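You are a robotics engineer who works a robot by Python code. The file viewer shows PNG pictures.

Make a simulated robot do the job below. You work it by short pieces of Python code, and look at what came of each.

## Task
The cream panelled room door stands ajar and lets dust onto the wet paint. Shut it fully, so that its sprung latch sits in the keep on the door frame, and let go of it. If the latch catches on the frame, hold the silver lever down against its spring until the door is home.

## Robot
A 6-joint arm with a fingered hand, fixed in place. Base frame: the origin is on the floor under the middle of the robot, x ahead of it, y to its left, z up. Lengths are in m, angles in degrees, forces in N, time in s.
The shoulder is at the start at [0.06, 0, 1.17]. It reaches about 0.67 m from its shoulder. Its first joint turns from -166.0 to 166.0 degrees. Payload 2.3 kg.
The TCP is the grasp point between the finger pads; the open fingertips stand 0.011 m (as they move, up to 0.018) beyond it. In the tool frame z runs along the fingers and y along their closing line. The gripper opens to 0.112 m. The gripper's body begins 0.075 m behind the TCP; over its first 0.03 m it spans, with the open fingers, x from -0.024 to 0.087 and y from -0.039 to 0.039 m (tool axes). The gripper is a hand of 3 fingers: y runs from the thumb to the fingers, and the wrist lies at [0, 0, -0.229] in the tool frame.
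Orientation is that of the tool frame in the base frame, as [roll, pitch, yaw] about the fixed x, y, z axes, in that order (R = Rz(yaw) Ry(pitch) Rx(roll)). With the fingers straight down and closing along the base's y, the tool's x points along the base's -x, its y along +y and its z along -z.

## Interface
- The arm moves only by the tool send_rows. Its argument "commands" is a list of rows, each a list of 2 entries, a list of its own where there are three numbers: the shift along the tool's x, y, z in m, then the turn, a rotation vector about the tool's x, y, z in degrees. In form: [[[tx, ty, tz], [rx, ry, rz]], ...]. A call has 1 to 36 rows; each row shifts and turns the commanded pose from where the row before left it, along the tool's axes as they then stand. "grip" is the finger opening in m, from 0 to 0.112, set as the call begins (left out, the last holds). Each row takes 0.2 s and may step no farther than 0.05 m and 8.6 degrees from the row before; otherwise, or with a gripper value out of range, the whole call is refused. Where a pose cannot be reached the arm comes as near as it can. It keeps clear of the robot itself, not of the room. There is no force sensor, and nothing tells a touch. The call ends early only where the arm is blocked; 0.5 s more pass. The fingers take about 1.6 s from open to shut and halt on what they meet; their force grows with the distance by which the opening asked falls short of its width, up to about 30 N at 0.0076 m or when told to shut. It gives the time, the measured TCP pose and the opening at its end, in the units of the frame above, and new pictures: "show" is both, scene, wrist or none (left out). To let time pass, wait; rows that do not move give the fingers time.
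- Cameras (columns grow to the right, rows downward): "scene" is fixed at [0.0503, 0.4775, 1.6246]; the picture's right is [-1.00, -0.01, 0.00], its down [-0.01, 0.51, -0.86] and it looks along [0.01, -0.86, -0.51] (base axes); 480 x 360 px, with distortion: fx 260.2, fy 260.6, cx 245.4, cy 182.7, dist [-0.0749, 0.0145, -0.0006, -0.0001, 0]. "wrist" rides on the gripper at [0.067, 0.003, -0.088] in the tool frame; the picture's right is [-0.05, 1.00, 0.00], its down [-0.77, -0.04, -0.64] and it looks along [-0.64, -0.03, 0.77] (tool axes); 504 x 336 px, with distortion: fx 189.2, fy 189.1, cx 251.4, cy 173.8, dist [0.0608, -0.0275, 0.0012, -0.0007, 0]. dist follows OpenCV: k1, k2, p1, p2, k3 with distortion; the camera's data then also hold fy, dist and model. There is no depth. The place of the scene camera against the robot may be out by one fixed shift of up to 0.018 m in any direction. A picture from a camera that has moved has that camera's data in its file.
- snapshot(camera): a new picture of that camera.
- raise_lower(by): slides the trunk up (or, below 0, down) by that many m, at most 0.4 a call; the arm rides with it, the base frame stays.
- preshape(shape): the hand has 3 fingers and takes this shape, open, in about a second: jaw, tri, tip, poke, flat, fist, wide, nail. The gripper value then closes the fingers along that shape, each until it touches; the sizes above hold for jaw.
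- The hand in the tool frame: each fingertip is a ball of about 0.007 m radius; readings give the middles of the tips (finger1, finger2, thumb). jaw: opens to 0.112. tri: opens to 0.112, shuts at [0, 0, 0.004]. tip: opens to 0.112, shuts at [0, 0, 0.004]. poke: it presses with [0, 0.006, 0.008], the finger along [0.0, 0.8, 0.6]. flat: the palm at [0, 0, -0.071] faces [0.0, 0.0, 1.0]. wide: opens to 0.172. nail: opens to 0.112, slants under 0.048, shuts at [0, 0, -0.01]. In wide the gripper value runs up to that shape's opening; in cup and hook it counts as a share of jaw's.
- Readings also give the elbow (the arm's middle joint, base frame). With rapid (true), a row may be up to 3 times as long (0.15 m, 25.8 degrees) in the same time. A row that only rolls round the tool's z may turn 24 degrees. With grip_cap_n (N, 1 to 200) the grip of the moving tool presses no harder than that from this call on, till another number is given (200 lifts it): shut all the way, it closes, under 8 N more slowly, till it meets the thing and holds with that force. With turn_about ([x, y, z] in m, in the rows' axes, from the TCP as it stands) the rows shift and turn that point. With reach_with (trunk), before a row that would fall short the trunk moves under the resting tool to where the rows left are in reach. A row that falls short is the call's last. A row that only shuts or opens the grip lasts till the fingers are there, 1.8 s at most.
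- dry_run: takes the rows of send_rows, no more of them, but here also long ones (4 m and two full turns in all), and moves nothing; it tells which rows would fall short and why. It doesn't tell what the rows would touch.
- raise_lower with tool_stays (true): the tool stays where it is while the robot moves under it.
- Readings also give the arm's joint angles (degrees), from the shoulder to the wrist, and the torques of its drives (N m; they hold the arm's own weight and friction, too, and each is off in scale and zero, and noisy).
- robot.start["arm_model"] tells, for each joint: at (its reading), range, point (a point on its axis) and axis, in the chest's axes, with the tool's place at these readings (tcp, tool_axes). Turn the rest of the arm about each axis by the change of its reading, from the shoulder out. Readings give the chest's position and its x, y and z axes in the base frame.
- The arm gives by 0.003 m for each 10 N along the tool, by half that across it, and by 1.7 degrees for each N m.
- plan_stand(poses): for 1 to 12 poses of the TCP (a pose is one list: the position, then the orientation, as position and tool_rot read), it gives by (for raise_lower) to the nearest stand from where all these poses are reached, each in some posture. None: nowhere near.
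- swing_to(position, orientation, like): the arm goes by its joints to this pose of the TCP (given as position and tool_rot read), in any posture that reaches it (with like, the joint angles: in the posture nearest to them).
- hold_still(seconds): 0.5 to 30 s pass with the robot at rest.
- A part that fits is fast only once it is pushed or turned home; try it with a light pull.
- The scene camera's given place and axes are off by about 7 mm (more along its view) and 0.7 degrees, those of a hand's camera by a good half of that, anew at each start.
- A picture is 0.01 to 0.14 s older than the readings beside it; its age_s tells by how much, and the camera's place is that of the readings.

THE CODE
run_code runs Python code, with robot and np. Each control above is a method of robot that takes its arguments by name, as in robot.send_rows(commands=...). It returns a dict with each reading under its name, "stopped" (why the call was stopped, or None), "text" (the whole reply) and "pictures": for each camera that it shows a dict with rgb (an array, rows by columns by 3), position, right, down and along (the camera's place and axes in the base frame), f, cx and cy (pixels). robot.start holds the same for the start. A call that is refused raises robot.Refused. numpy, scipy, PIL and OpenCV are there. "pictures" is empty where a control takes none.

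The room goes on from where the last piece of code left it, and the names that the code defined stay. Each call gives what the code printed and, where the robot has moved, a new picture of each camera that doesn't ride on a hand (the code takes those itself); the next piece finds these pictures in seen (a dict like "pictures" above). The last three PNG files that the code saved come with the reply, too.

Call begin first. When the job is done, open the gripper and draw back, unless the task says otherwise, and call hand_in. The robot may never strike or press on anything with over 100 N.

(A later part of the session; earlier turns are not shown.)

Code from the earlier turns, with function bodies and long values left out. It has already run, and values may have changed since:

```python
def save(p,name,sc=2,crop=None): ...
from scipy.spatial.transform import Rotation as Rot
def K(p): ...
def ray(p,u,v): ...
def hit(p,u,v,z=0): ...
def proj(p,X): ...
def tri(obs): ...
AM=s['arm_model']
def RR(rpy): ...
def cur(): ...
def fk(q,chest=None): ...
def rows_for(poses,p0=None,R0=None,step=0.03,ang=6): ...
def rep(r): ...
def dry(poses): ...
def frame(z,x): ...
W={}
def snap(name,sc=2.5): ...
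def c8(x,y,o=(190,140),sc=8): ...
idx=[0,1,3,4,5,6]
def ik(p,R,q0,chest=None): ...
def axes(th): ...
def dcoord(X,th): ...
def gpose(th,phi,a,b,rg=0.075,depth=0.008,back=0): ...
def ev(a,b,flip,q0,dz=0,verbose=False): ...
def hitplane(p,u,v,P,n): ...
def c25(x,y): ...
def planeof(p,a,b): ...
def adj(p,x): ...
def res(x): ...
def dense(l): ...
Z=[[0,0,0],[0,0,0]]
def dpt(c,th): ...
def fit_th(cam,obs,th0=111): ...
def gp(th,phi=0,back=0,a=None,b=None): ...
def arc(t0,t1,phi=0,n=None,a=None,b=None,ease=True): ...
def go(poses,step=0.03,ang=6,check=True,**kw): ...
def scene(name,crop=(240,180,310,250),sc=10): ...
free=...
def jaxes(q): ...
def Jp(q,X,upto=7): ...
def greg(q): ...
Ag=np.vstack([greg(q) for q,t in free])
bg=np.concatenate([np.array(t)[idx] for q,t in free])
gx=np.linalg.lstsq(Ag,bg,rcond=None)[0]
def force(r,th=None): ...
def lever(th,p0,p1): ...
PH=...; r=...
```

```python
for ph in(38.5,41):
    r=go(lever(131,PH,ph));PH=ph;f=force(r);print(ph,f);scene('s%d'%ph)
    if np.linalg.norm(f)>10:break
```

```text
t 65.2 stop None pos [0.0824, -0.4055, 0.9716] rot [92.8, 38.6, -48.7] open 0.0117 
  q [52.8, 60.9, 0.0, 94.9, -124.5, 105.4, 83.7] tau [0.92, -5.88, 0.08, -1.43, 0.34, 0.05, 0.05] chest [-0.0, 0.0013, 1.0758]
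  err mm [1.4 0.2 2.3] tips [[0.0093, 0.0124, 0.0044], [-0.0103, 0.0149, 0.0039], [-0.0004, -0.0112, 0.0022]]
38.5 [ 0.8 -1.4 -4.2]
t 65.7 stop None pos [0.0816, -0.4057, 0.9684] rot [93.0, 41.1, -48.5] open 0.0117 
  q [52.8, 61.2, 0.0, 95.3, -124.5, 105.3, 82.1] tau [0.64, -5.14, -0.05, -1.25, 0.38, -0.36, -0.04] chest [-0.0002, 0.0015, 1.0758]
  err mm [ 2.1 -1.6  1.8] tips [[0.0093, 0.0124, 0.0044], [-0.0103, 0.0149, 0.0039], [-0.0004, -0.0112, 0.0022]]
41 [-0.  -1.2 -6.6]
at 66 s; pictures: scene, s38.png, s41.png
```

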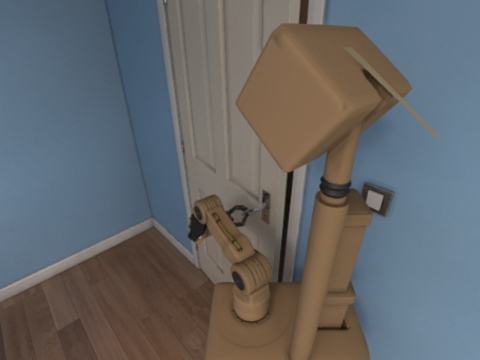

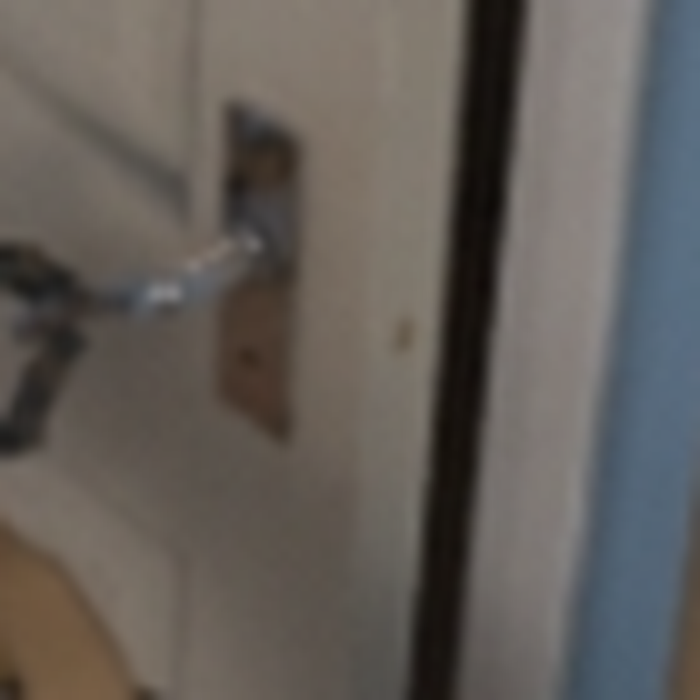

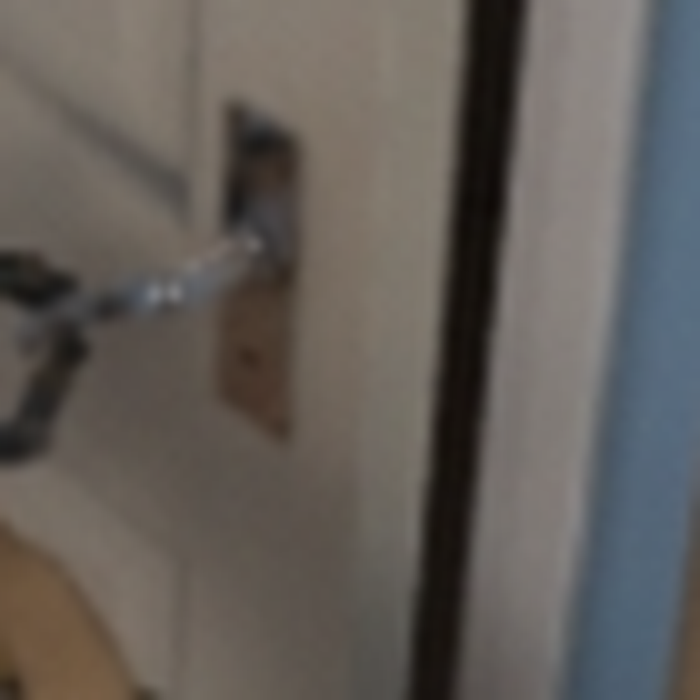

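```python
TH=131
r=go(arc(TH,134,PH,n=14));TH=134;print(force(r,TH));scene('sa')
for th in np.arange(134.3,137.5,0.3):
    r=go(arc(TH,th,PH,n=3,ease=False));TH=th;f=force(r,TH);print(round(th,2),f,dcoord(r['position'],135.8))
    if f[1]<-7 or np.linalg.norm(f)>16:break
scene('sb');snap('w19')
```

```text
t 68.9 stop None pos [0.0526, -0.4254, 0.9686] rot [93.1, 40.9, -45.8] open 0.012 
  q [59.2, 60.0, 0.0, 98.8, -131.2, 100.9, 86.9] tau [0.67, -4.24, 0.06, -1.42, 0.04, -0.68, -0.02] chest [-0.0003, 0.0017, 1.0758]
  err mm [-0.1 -0.6  2. ] tips [[0.0093, 0.0124, 0.0044], [-0.0103, 0.0149, 0.0039], [-0.0004, -0.0112, 0.0022]]
[-1.7 -3.1 -8.2]
t 69.6 stop None pos [0.0507, -0.427, 0.9692] rot [93.1, 40.9, -45.8] open 0.012 
  q [59.6, 60.0, 0.0, 98.5, -131.4, 100.6, 86.7] tau [0.33, -5.11, 0.03, -1.4, -0.17, -0.62, -0.02] chest [-0.0022, 0.0009, 1.0749]
  err mm [ 0.6 -0.   2.6] tips [[0.0093, 0.0124, 0.0044], [-0.0098, 0.0125, 0.0037], [-0.0004, -0.0112, 0.0022]]
134.3 [-1.8 -2.  -6.7] [0.6435 0.0703 0.9692]
t 70.5 stop None pos [0.0483, -0.4291, 0.9689] rot [92.9, 41.1, -45.3] open 0.012 
  q [60.3, 60.0, 0.0, 98.9, -132.3, 100.2, 87.0] tau [0.24, -4.53, -0.05, -1.52, -0.17, -0.9, -0.03] chest [-0.0023, 0.0012, 1.0749]
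  err mm [0.8 0.1 2.3] tips [[0.0093, 0.0124, 0.0044], [-0.0098, 0.0125, 0.0037], [-0.0004, -0.0112, 0.0022]]
134.6 [-2.7 -2.8 -8.1] [0.6437 0.0671 0.9689]
t 71.5 stop None pos [0.0461, -0.432, 0.9687] rot [93.0, 41.1, -44.8] open 0.012 
  q [61.1, 59.7, 0.0, 99.4, -133.3, 99.7, 87.8] tau [0.23, -4.99, 0.05, -1.7, -0.19, -0.66, -0.05] chest [-0.0022, 0.0008, 1.0749]
  err mm [ 1.2 -0.7  2.1] tips [[0.0093, 0.0124, 0.0044], [-0.0098, 0.0125, 0.0037], [-0.0004, -0.0112, 0.0022]]
134.9 [-2.4 -2.5 -6.6] [0.6433 0.0635 0.9687]
t 72.5 stop None pos [0.0438, -0.4336, 0.9684] rot [92.8, 40.8, -44.6] open 0.012 
  q [61.6, 59.8, 0.0, 99.6, -134.1, 99.4, 88.5] tau [0.08, -4.85, 0.04, -1.21, -0.2, -1.07, 0.01] chest [-0.0024, 0.0013, 1.0749]
  err mm [ 1.5 -0.1  1.8] tips [[0.0093, 0.0124, 0.0044], [-0.0098, 0.0125, 0.0037], [-0.0004, -0.0112, 0.0022]]
135.2 [-2.6 -2.2 -8.2] [0.6438 0.0608 0.9684]
t 73.3 stop None pos [0.0404, -0.4366, 0.9683] rot [92.8, 40.9, -44.4] open 0.012 
  q [62.3, 59.6, 0.0, 99.6, -134.6, 99.0, 88.6] tau [0.22, -4.89, -0.08, -1.85, -0.3, -0.75, -0.02] chest [-0.0022, 0.0009, 1.0749]
  err mm [ 0.7 -0.9  1.7] tips [[0.0093, 0.0124, 0.0044], [-0.0098, 0.0125, 0.0037], [-0.0004, -0.0112, 0.0022]]
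135.5 [-3.  -3.2 -6.8] [0.6442 0.0562 0.9683]
t 74.3 stop None pos [0.0381, -0.4383, 0.9688] rot [93.3, 41.1, -43.6] open 0.012 
  q [62.9, 59.4, 0.0, 100.3, -135.3, 98.2, 89.1] tau [0.22, -4.28, 0.08, -1.49, -0.11, -0.95, -0.03] chest [-0.0023, 0.0011, 1.0749]
  err mm [ 0.9 -0.3  2.2] tips [[0.0093, 0.0124, 0.0044], [-0.0098, 0.0125, 0.0037], [-0.0004, -0.0112, 0.0022]]
135.8 [-2.7 -3.  -8.4] [0.6446 0.0534 0.9688]
t 75.3 stop None pos [0.0351, -0.4405, 0.9692] rot [93.0, 41.4, -43.5] open 0.012 
  q [63.7, 59.4, 0.0, 100.4, -136.3, 98.1, 89.3] tau [0.11, -5.19, 0.12, -1.37, -0.02, -0.6, -0.03] chest [-0.0022, 0.0008, 1.0749]
  err mm [ 0.5 -0.3  2.6] tips [[0.0093, 0.0124, 0.0044], [-0.0098, 0.0125, 0.0037], [-0.0004, -0.0112, 0.0022]]
136.1 [-1.5 -1.2 -6.2] [0.6452 0.0497 0.9692]
t 76.3 stop None pos [0.031, -0.443, 0.9686] rot [92.8, 41.1, -43.1] open 0.012 
  q [64.5, 59.3, 0.0, 100.7, -137.5, 97.7, 90.0] tau [0.55, -4.73, -0.17, -1.34, -0.12, -0.59, -0.03] chest [-0.0022, 0.0008, 1.0749]
  err mm [-1.1 -0.5  2. ] tips [[0.0093, 0.0124, 0.0044], [-0.0098, 0.0125, 0.0037], [-0.0004, -0.0112, 0.0022]]
136.4 [-1.6 -2.8 -7. ] [0.6464 0.0451 0.9686]
t 77.2 stop None pos [0.0297, -0.4448, 0.9686] rot [93.0, 41.2, -43.1] open 0.0119 
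  q [65.0, 59.5, 0.0, 100.2, -137.6, 97.3, 89.8] tau [-0.15, -5.18, -0.05, -1.33, -0.25, -0.85, -0.01] chest [-0.0024, 0.001, 1.0749]
  err mm [ 0.1 -0.1  2. ] tips [[0.0093, 0.0124, 0.0044], [-0.0098, 0.0125, 0.0037], [-0.0004, -0.0113, 0.003]]
136.7 [-2.4 -1.4 -6.8] [0.6461 0.0429 0.9686]
t 77.9 stop None pos [0.0291, -0.4447, 0.9684] rot [92.8, 40.9, -42.6] open 0.0119 
  q [65.5, 59.4, 0.0, 100.5, -138.6, 96.9, 90.5] tau [1.86, -5.34, 0.06, -1.33, -0.07, -0.75, 0.01] chest [-0.0003, 0.0011, 1.0733]
  err mm [2.1 2.3 1.8] tips [[0.0093, 0.0124, 0.0044], [-0.0098, 0.0125, 0.0037], [-0.0004, -0.0113, 0.003]]
137.0 [-1.1 -6.8 -7.1] [0.6466 0.0425 0.9684]
t 78.9 stop None pos [0.0287, -0.4451, 0.9684] rot [92.7, 41.0, -42.2] open 0.0121 
  q [66.0, 59.3, 0.0, 101.0, -139.4, 96.7, 91.1] tau [2.96, -4.4, -0.03, -2.14, -0.17, -0.82, 0.0] chest [0.0006, 0.0032, 1.075]
  err mm [4.2 4.2 1.8] tips [[0.0093, 0.0124, 0.0044], [-0.0098, 0.0125, 0.0037], [-0.0004, -0.0113, 0.003]]
137.3 [ -2.4 -12.7  -8.5] [0.6466 0.042  0.9684]
at 79 s; pictures: scene, sa.png, sb.png, w19.png
```

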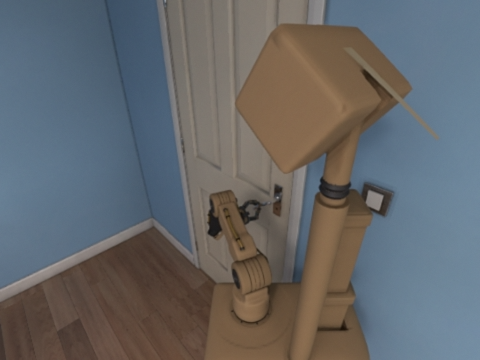

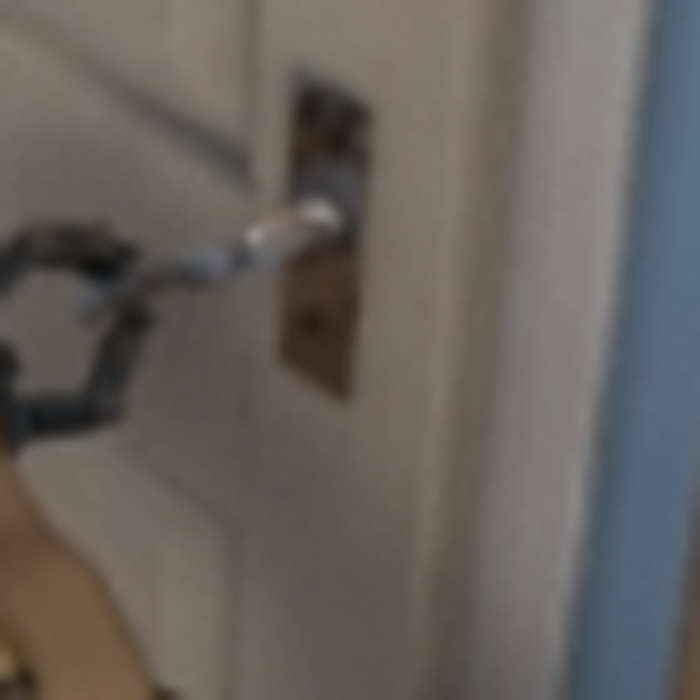

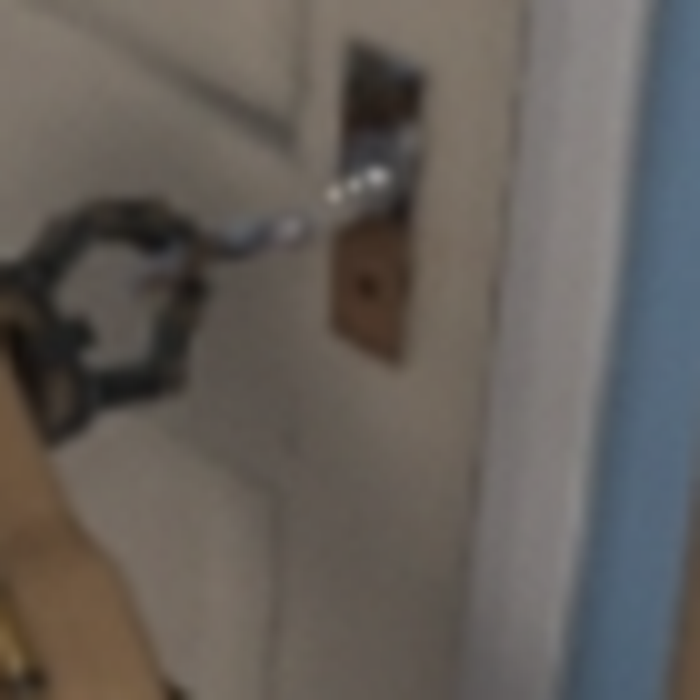

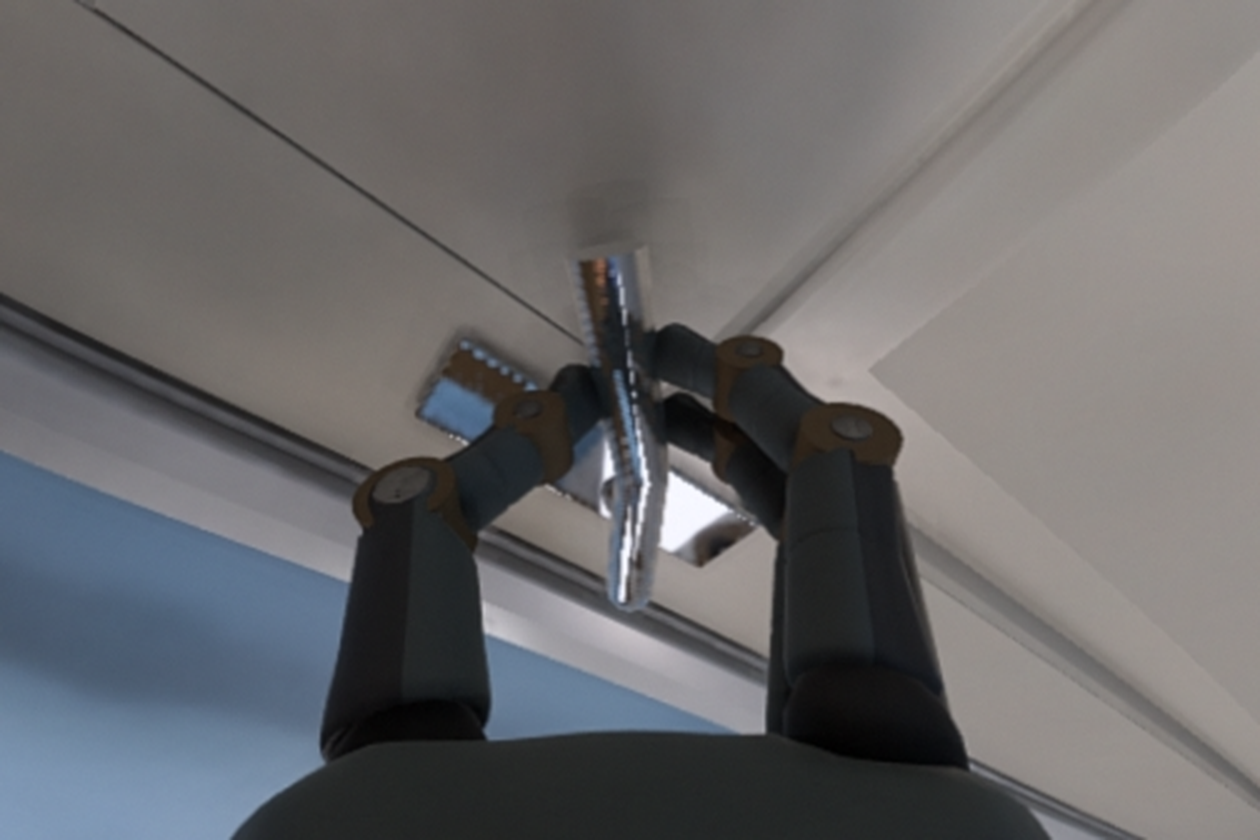

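```python
TH=137.2
r=go([gp(TH,PH)]+lever(TH,PH,20));print(force(r,TH),dcoord(r['position'],135.8))
r=go(lever(TH,20,6));print(force(r,TH),dcoord(r['position'],135.8))
r=go(lever(TH,6,0));PH=0;print(force(r,TH),dcoord(r['position'],135.8))
scene('sc');snap('w20')
```

```text
t 81.3 stop None pos [0.0377, -0.4551, 0.9946] rot [93.2, 20.5, -42.3] open 0.0123 
  q [65.1, 54.5, 0.0, 99.9, -136.4, 93.3, 107.4] tau [1.57, -5.81, 0.07, -2.65, -0.54, -0.56, 0.07] chest [-0.0017, 0.0013, 1.0737]
  err mm [1.5 3.4 2.8] tips [[0.01, 0.0107, 0.0042], [-0.0098, 0.0125, 0.0037], [-0.0004, -0.0113, 0.003]]
[-3.3 -8.5 -4.7] [0.6332 0.0411 0.9946]
t 83.1 stop None pos [0.0404, -0.4576, 1.0125] rot [92.7, 6.1, -42.4] open 0.0123 
  q [65.0, 51.0, 0.0, 100.6, -135.9, 92.0, 119.5] tau [0.9, -6.26, 0.09, -3.49, -1.15, -0.62, 0.09] chest [-0.0019, 0.0017, 1.0737]
  err mm [1.  3.9 1.7] tips [[0.01, 0.0107, 0.0042], [-0.0098, 0.0125, 0.0037], [-0.0004, -0.0113, 0.003]]
[-5.6 -8.8 -2.9] [0.6295 0.0412 1.0125]
t 83.9 stop None pos [0.0408, -0.4593, 1.0195] rot [93.2, 0.5, -42.6] open 0.0123 
  q [65.1, 49.0, 0.0, 101.7, -135.3, 90.9, 124.8] tau [1.31, -7.86, -0.06, -3.18, -0.91, -0.09, 0.06] chest [-0.0015, 0.0009, 1.0736]
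  err mm [1.1 2.5 0.3] tips [[0.0094, 0.0112, 0.0031], [-0.0098, 0.0125, 0.0037], [-0.0003, -0.0124, 0.0028]]
[-2.6 -6.3  0.1] [0.628  0.0402 1.0195]
at 84 s; pictures: scene, sc.png, w20.png
```

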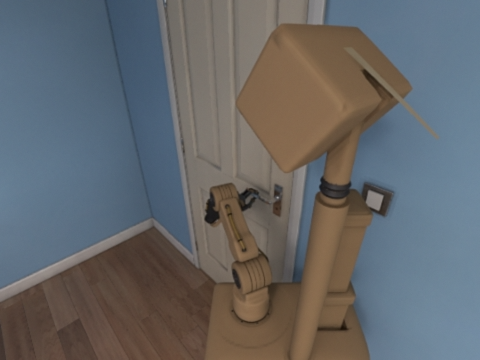

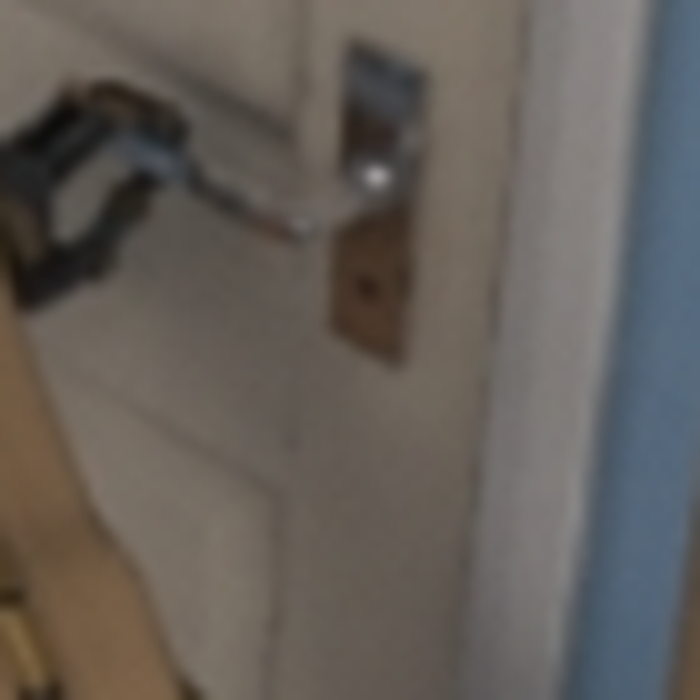

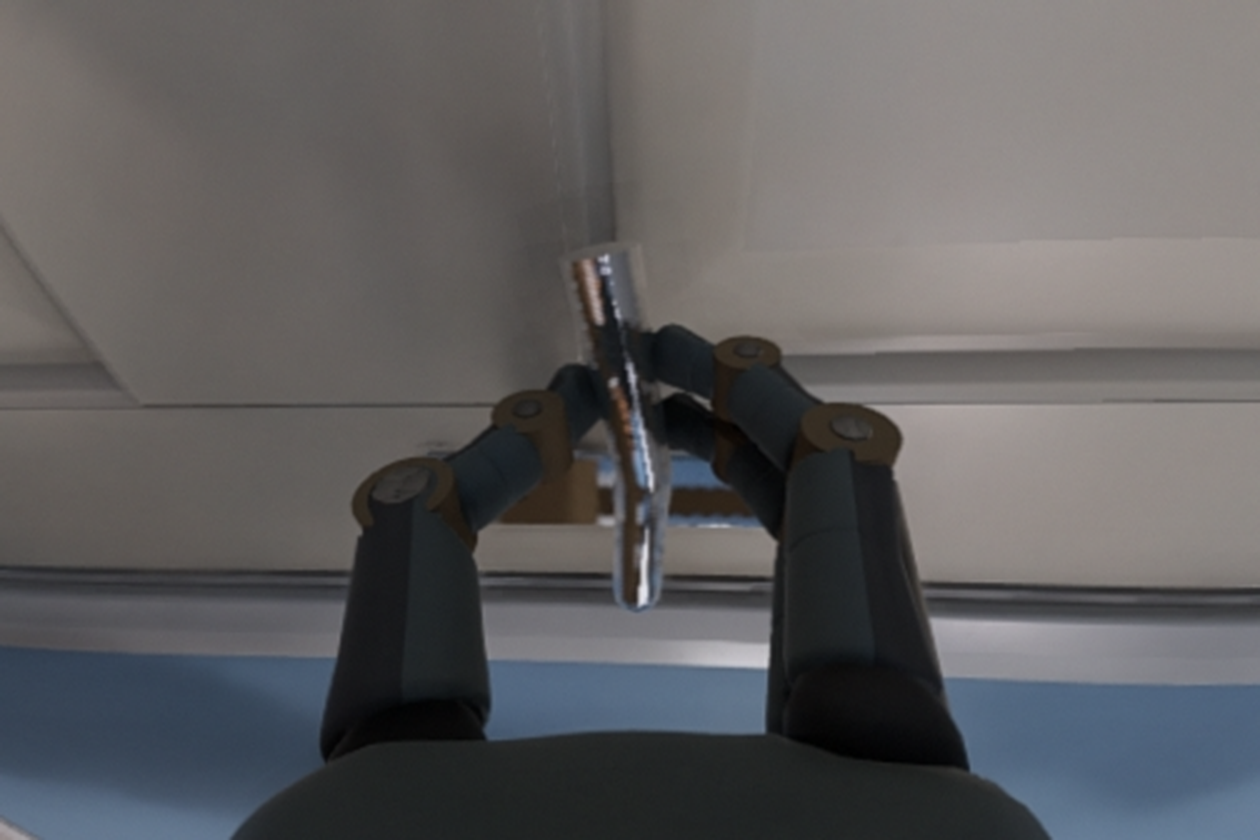

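```python
for th in np.arange(137.0,135.5,-0.2):
    r=go(arc(TH,th,0,n=3,ease=False));TH=th;f=force(r,TH);print('==',round(th,2),f,dcoord(r['position'],135.8))
    if f[1]>5.5 or np.linalg.norm(f)>12:break
scene('sd');snap('w21')
```

```text
t 84.8 stop None pos [0.0411, -0.4591, 1.0198] rot [93.1, 0.4, -42.6] open 0.012 
  q [64.8, 49.0, 0.0, 101.8, -135.5, 91.5, 124.8] tau [-0.07, -8.75, 0.13, -3.65, -1.36, 0.08, 0.12] chest [-0.0012, 0.0007, 1.0746]
  err mm [-0.2  1.2  0.6] tips [[0.0094, 0.0112, 0.0031], [-0.0098, 0.0125, 0.0037], [-0.0003, -0.0124, 0.0028]]
== 137.0 [-3.5 -2.8  2.7] [0.628  0.0406 1.0198]
t 85.7 stop None pos [0.0413, -0.4589, 1.0196] rot [93.0, 0.2, -42.4] open 0.012 
  q [64.7, 49.0, 0.0, 101.8, -135.5, 91.6, 124.8] tau [-1.04, -6.95, 0.0, -2.53, -0.79, -0.21, 0.1] chest [-0.0017, 0.0005, 1.0747]
  err mm [-1.6 -0.1  0.4] tips [[0.0094, 0.0112, 0.0031], [-0.0098, 0.0125, 0.0037], [-0.0003, -0.0124, 0.0028]]
== 136.8 [-2.8  1.2 -1.1] [0.628  0.0409 1.0196]
t 86.4 stop None pos [0.0428, -0.4565, 1.0209] rot [93.1, 0.5, -43.0] open 0.012 
  q [64.2, 49.2, 0.0, 101.1, -134.3, 92.0, 123.7] tau [-2.43, -7.03, -0.02, -3.15, -1.33, -0.53, 0.07] chest [-0.0026, 0.0002, 1.0749]
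  err mm [-1.8  0.9  1.7] tips [[0.0094, 0.0112, 0.0031], [-0.0098, 0.0125, 0.0037], [-0.0003, -0.0124, 0.0028]]
== 136.6 [-5.6  2.5 -0.6] [0.6286 0.0436 1.0209]
t 87.2 stop None pos [0.043, -0.4563, 1.021] rot [93.1, 0.5, -43.1] open 0.0119 
  q [63.9, 49.3, 0.0, 101.0, -134.2, 92.2, 123.6] tau [-3.34, -6.74, -0.02, -3.28, -1.41, -0.65, 0.12] chest [-0.002, 0.0003, 1.0748]
  err mm [-3.2 -0.4  1.8] tips [[0.0094, 0.0112, 0.0031], [-0.0098, 0.0125, 0.0037], [-0.0003, -0.0124, 0.0028]]
== 136.4 [-6.5  4.4 -0.8] [0.6286 0.0439 1.021 ]
t 88.0 stop None pos [0.0427, -0.4569, 1.0203] rot [93.2, 0.4, -43.2] open 0.011 
  q [63.6, 49.2, 0.0, 101.1, -134.0, 92.5, 123.6] tau [-4.79, -6.06, 0.03, -2.55, -1.23, -0.78, 0.09] chest [-0.0031, 0.0001, 1.0751]
  err mm [-5.2 -2.4  1.1] tips [[0.01, 0.0109, 0.0038], [-0.0098, 0.0125, 0.0037], [-0.0003, -0.0124, 0.0028]]
== 136.2 [-6.1  9.6 -2.3] [0.6284 0.0433 1.0203]
at 88 s; pictures: scene, sd.png, w21.png
```

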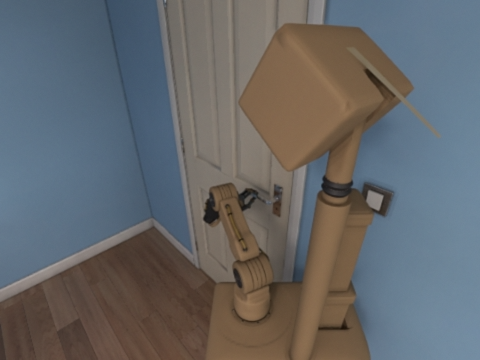

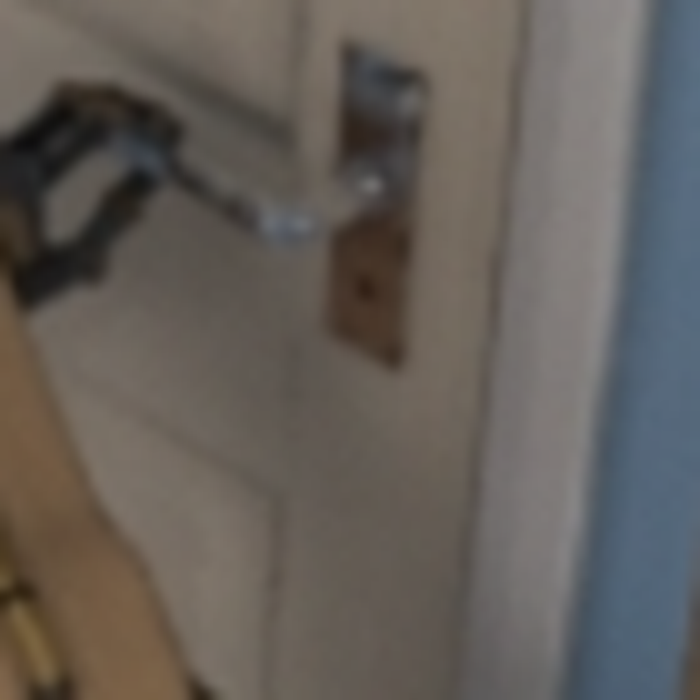

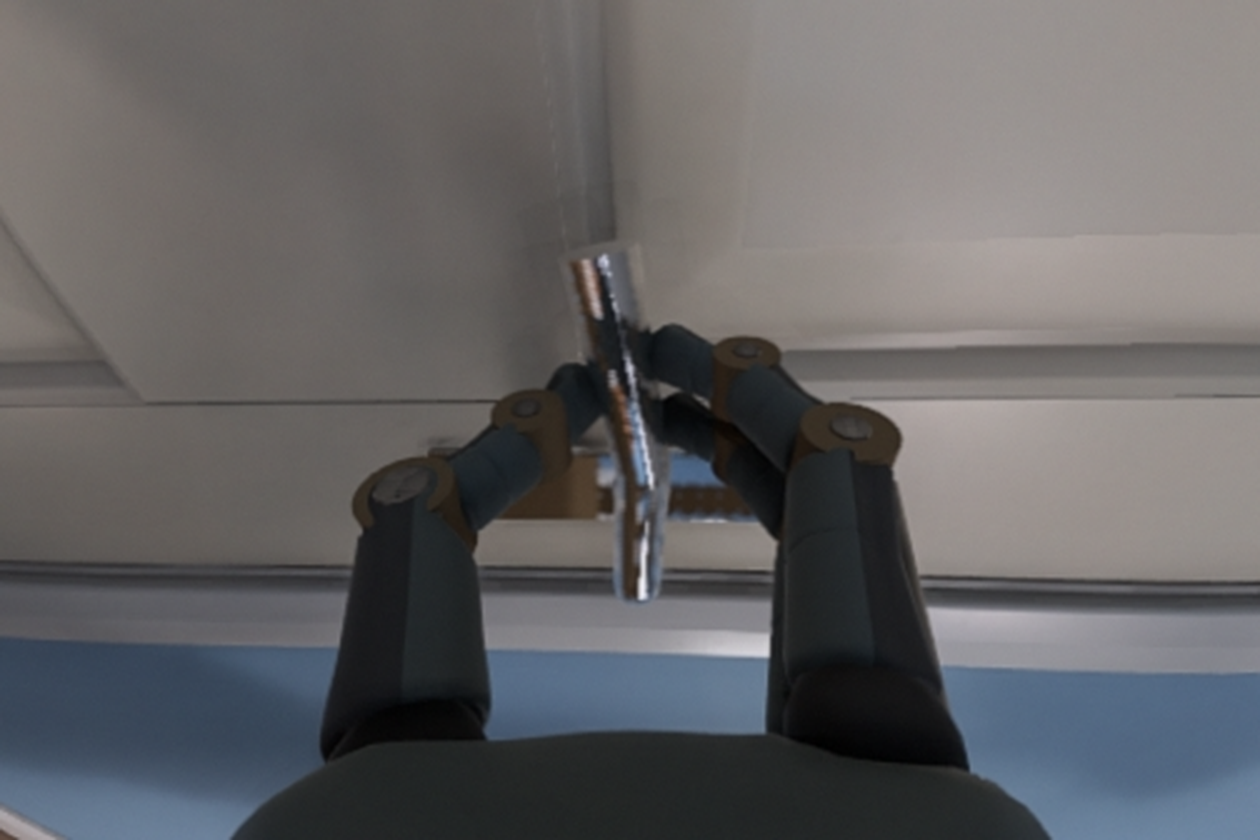

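```python
r=go(arc(TH,137.05,0,n=6));TH=137.05;print(force(r,TH),dcoord(r['position'],135.8))
r=robot.send_rows(commands=[Z]*5,grip=0.05);rep(r)
r=go([gp(TH,0,0.03),gp(TH,0,0.07)],step=0.01)
scene('se');snap('w22')
```

```text
t 89.3 stop None pos [0.0413, -0.4595, 1.0203] rot [93.1, 0.6, -42.6] open 0.0108 
  q [64.8, 49.3, 0.0, 101.2, -135.1, 91.4, 124.2] tau [0.31, -8.19, 0.04, -3.59, -1.64, -0.53, 0.12] chest [-0.0006, 0.0014, 1.0746]
  err mm [0.4 1.2 1.1] tips [[0.01, 0.0109, 0.0038], [-0.0098, 0.0125, 0.0037], [-0.0003, -0.0124, 0.0028]]
[-5.5 -6.2  0.4] [0.6275 0.0404 1.0203]
t 91.7 stop None pos [0.0415, -0.4619, 1.0196] rot [93.1, 0.5, -42.6] open 0.0489 
  q [65.0, 49.4, 0.0, 100.8, -135.2, 91.2, 124.3] tau [0.48, -7.17, -0.12, -2.57, -0.29, 0.3, 0.0] chest [-0.0011, 0.0003, 1.0749]
t 93.8 stop None pos [0.0892, -0.4094, 1.0251] rot [93.0, 0.5, -42.6] open 0.0489 
  q [52.6, 45.5, 0.0, 108.5, -128.3, 99.8, 123.1] tau [-0.18, -7.01, 0.02, -2.41, -0.23, 0.43, -0.03] chest [-0.001, 0.0005, 1.0749]
  err mm [0.7 0.1 2.3] tips [[0.0103, 0.0308, 0.004], [-0.0104, 0.0311, 0.005], [0.0005, -0.0317, 0.0043]]
at 94 s; pictures: scene, se.png, w22.png
```

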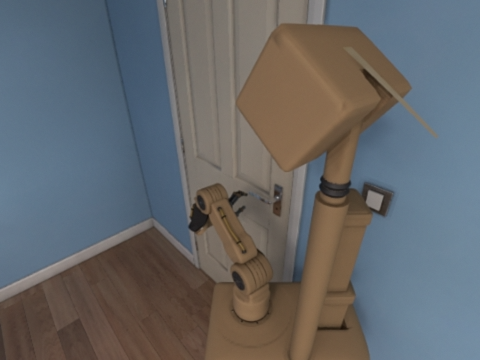

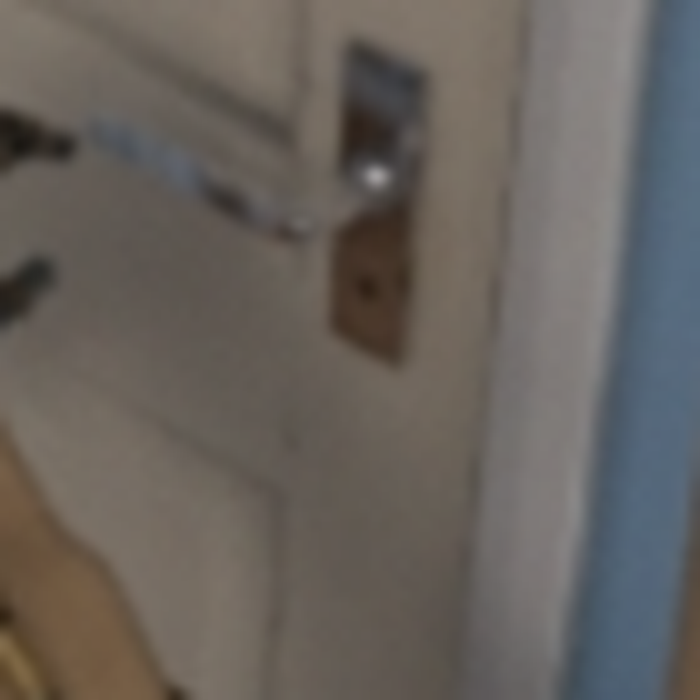

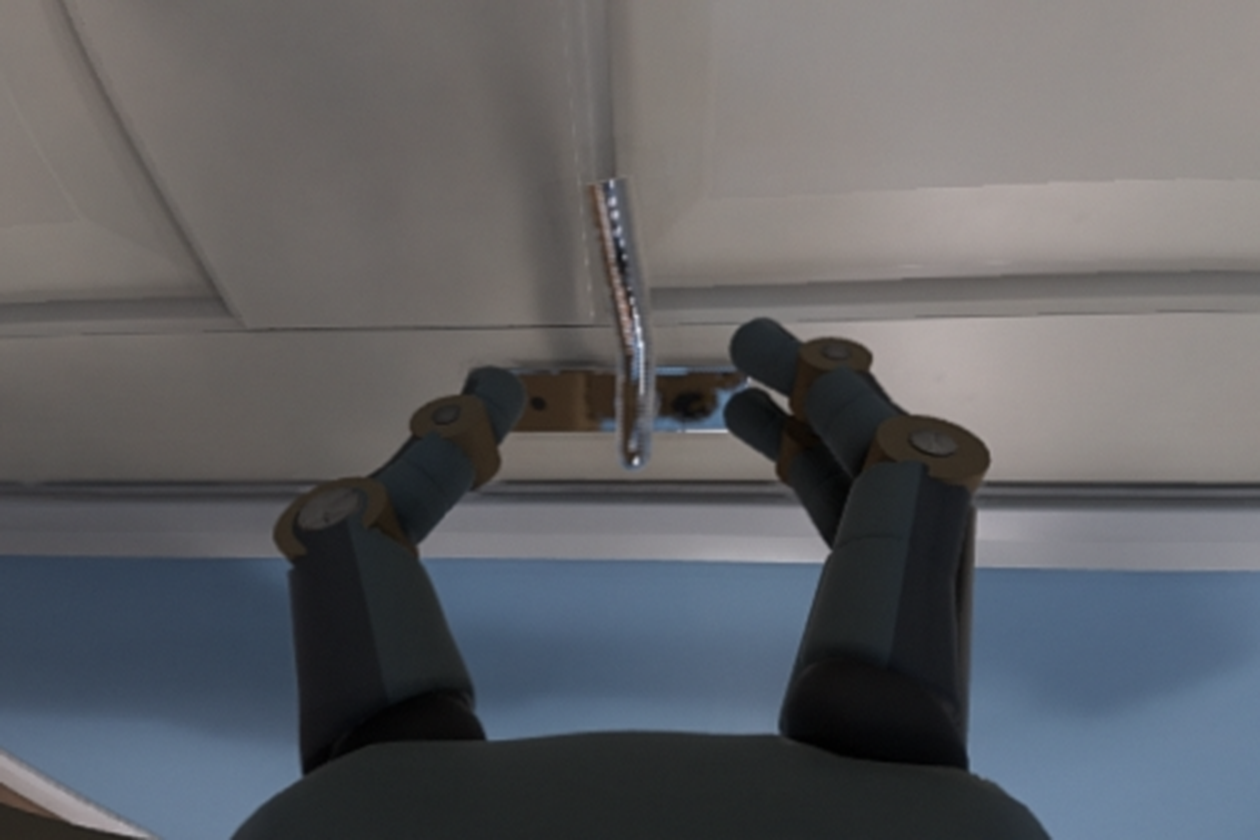

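```python
pf,Rf=gp(TH,0,0.20,0,10)
r=go([(pf,Rf)],step=0.02,grip=0.112)
r=robot.hold_still(seconds=3);rep(r)
p=scene('sf');save(p,'scene.png',3);snap('w23')
```

```text
t 95.8 stop None pos [0.1756, -0.3159, 1.0553] rot [100.1, 0.1, -42.7] open 0.1103 
  q [29.4, 34.8, 0.0, 107.9, -108.6, 109.3, 108.5] tau [0.63, -5.46, -0.17, -2.36, -0.46, 0.18, 0.02] chest [-0.0008, 0.0008, 1.0749]
  err mm [0.5 0.6 1. ] tips [[0.0098, 0.0627, 0.0038], [-0.0102, 0.0622, 0.0041], [-0.0001, -0.0634, 0.0031]]
t 98.8 stop None pos [0.1755, -0.316, 1.0553] rot [100.1, 0.1, -42.7] open 0.1103 
  q [29.4, 34.8, 0.0, 107.9, -108.6, 109.3, 108.5] tau [0.45, -5.8, -0.21, -2.27, -0.42, 0.2, 0.01] chest [-0.0005, 0.0005, 1.0747]
at 99 s; pictures: scene, sf.png, scene.png, w23.png
```

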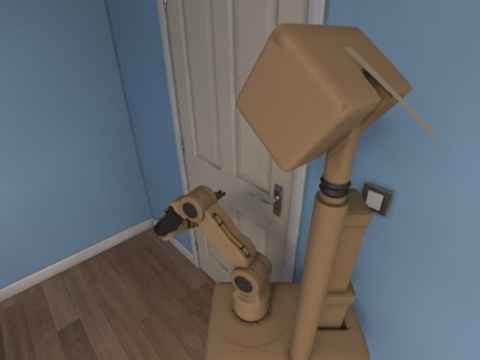

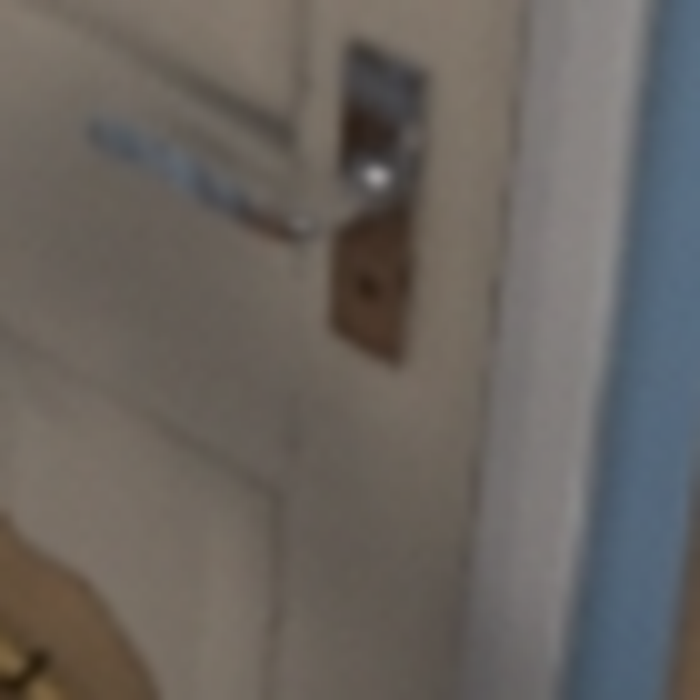

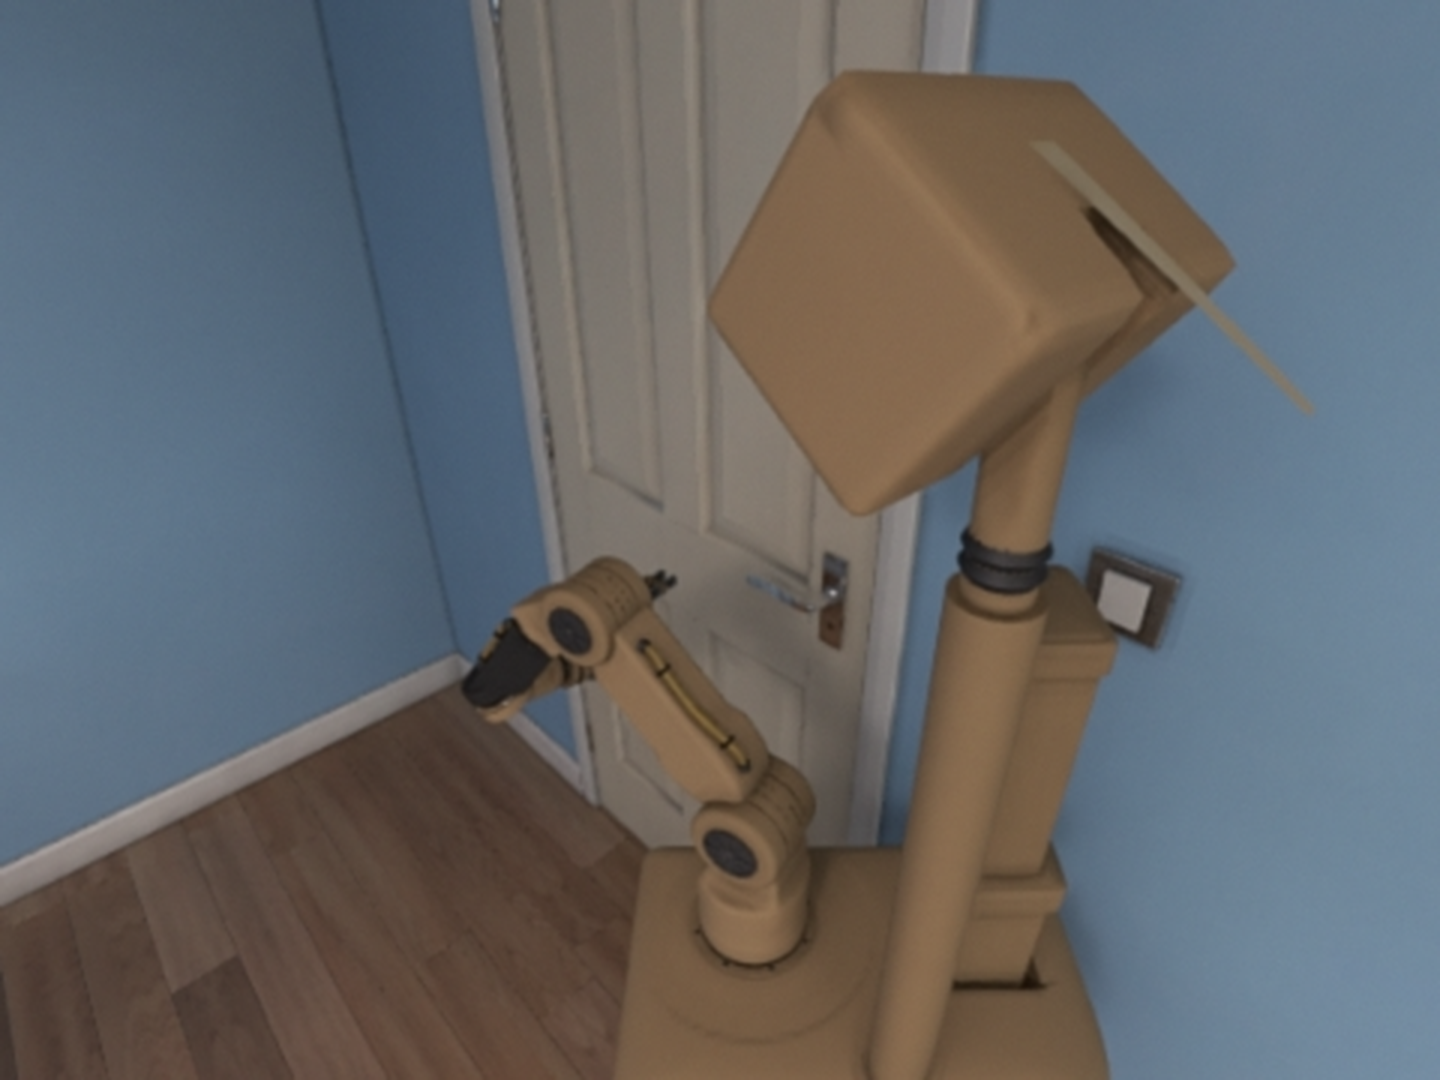

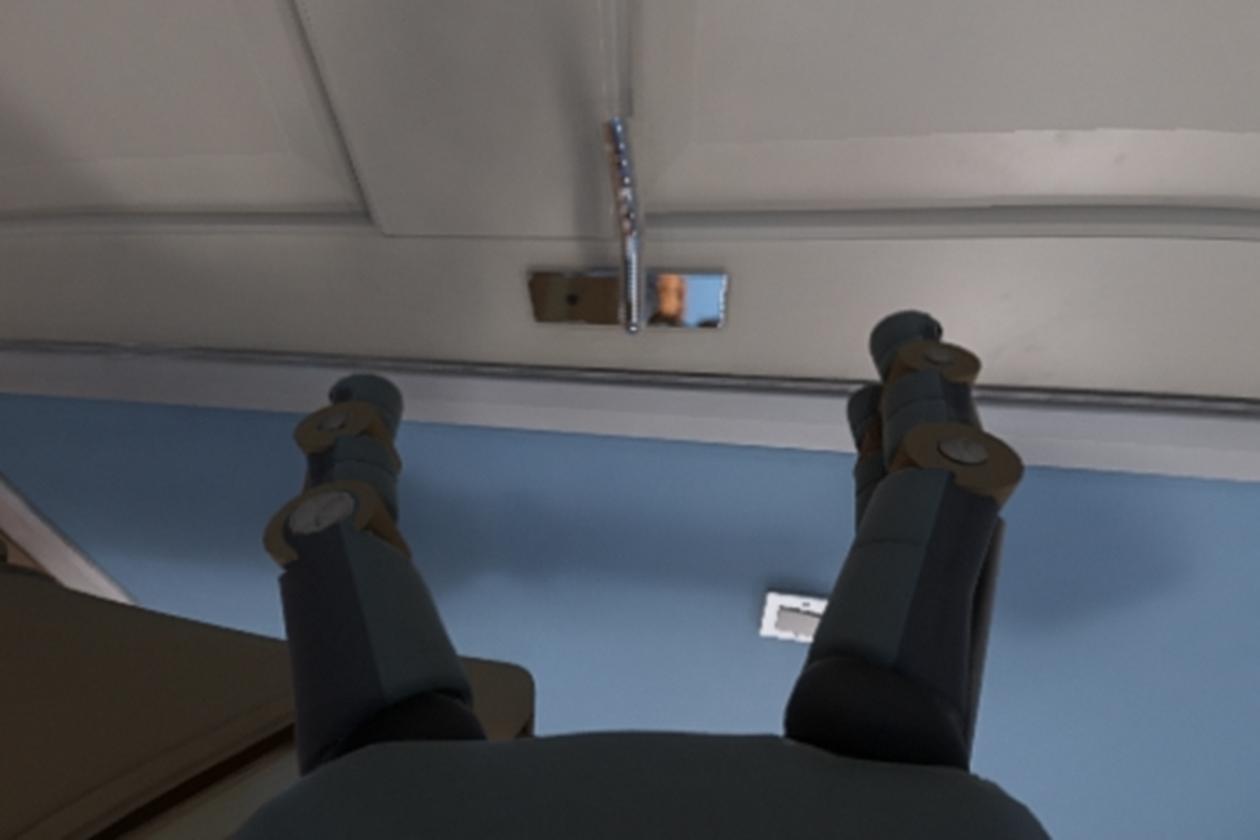

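Request:
hand_in()

```text
Handed in.
```

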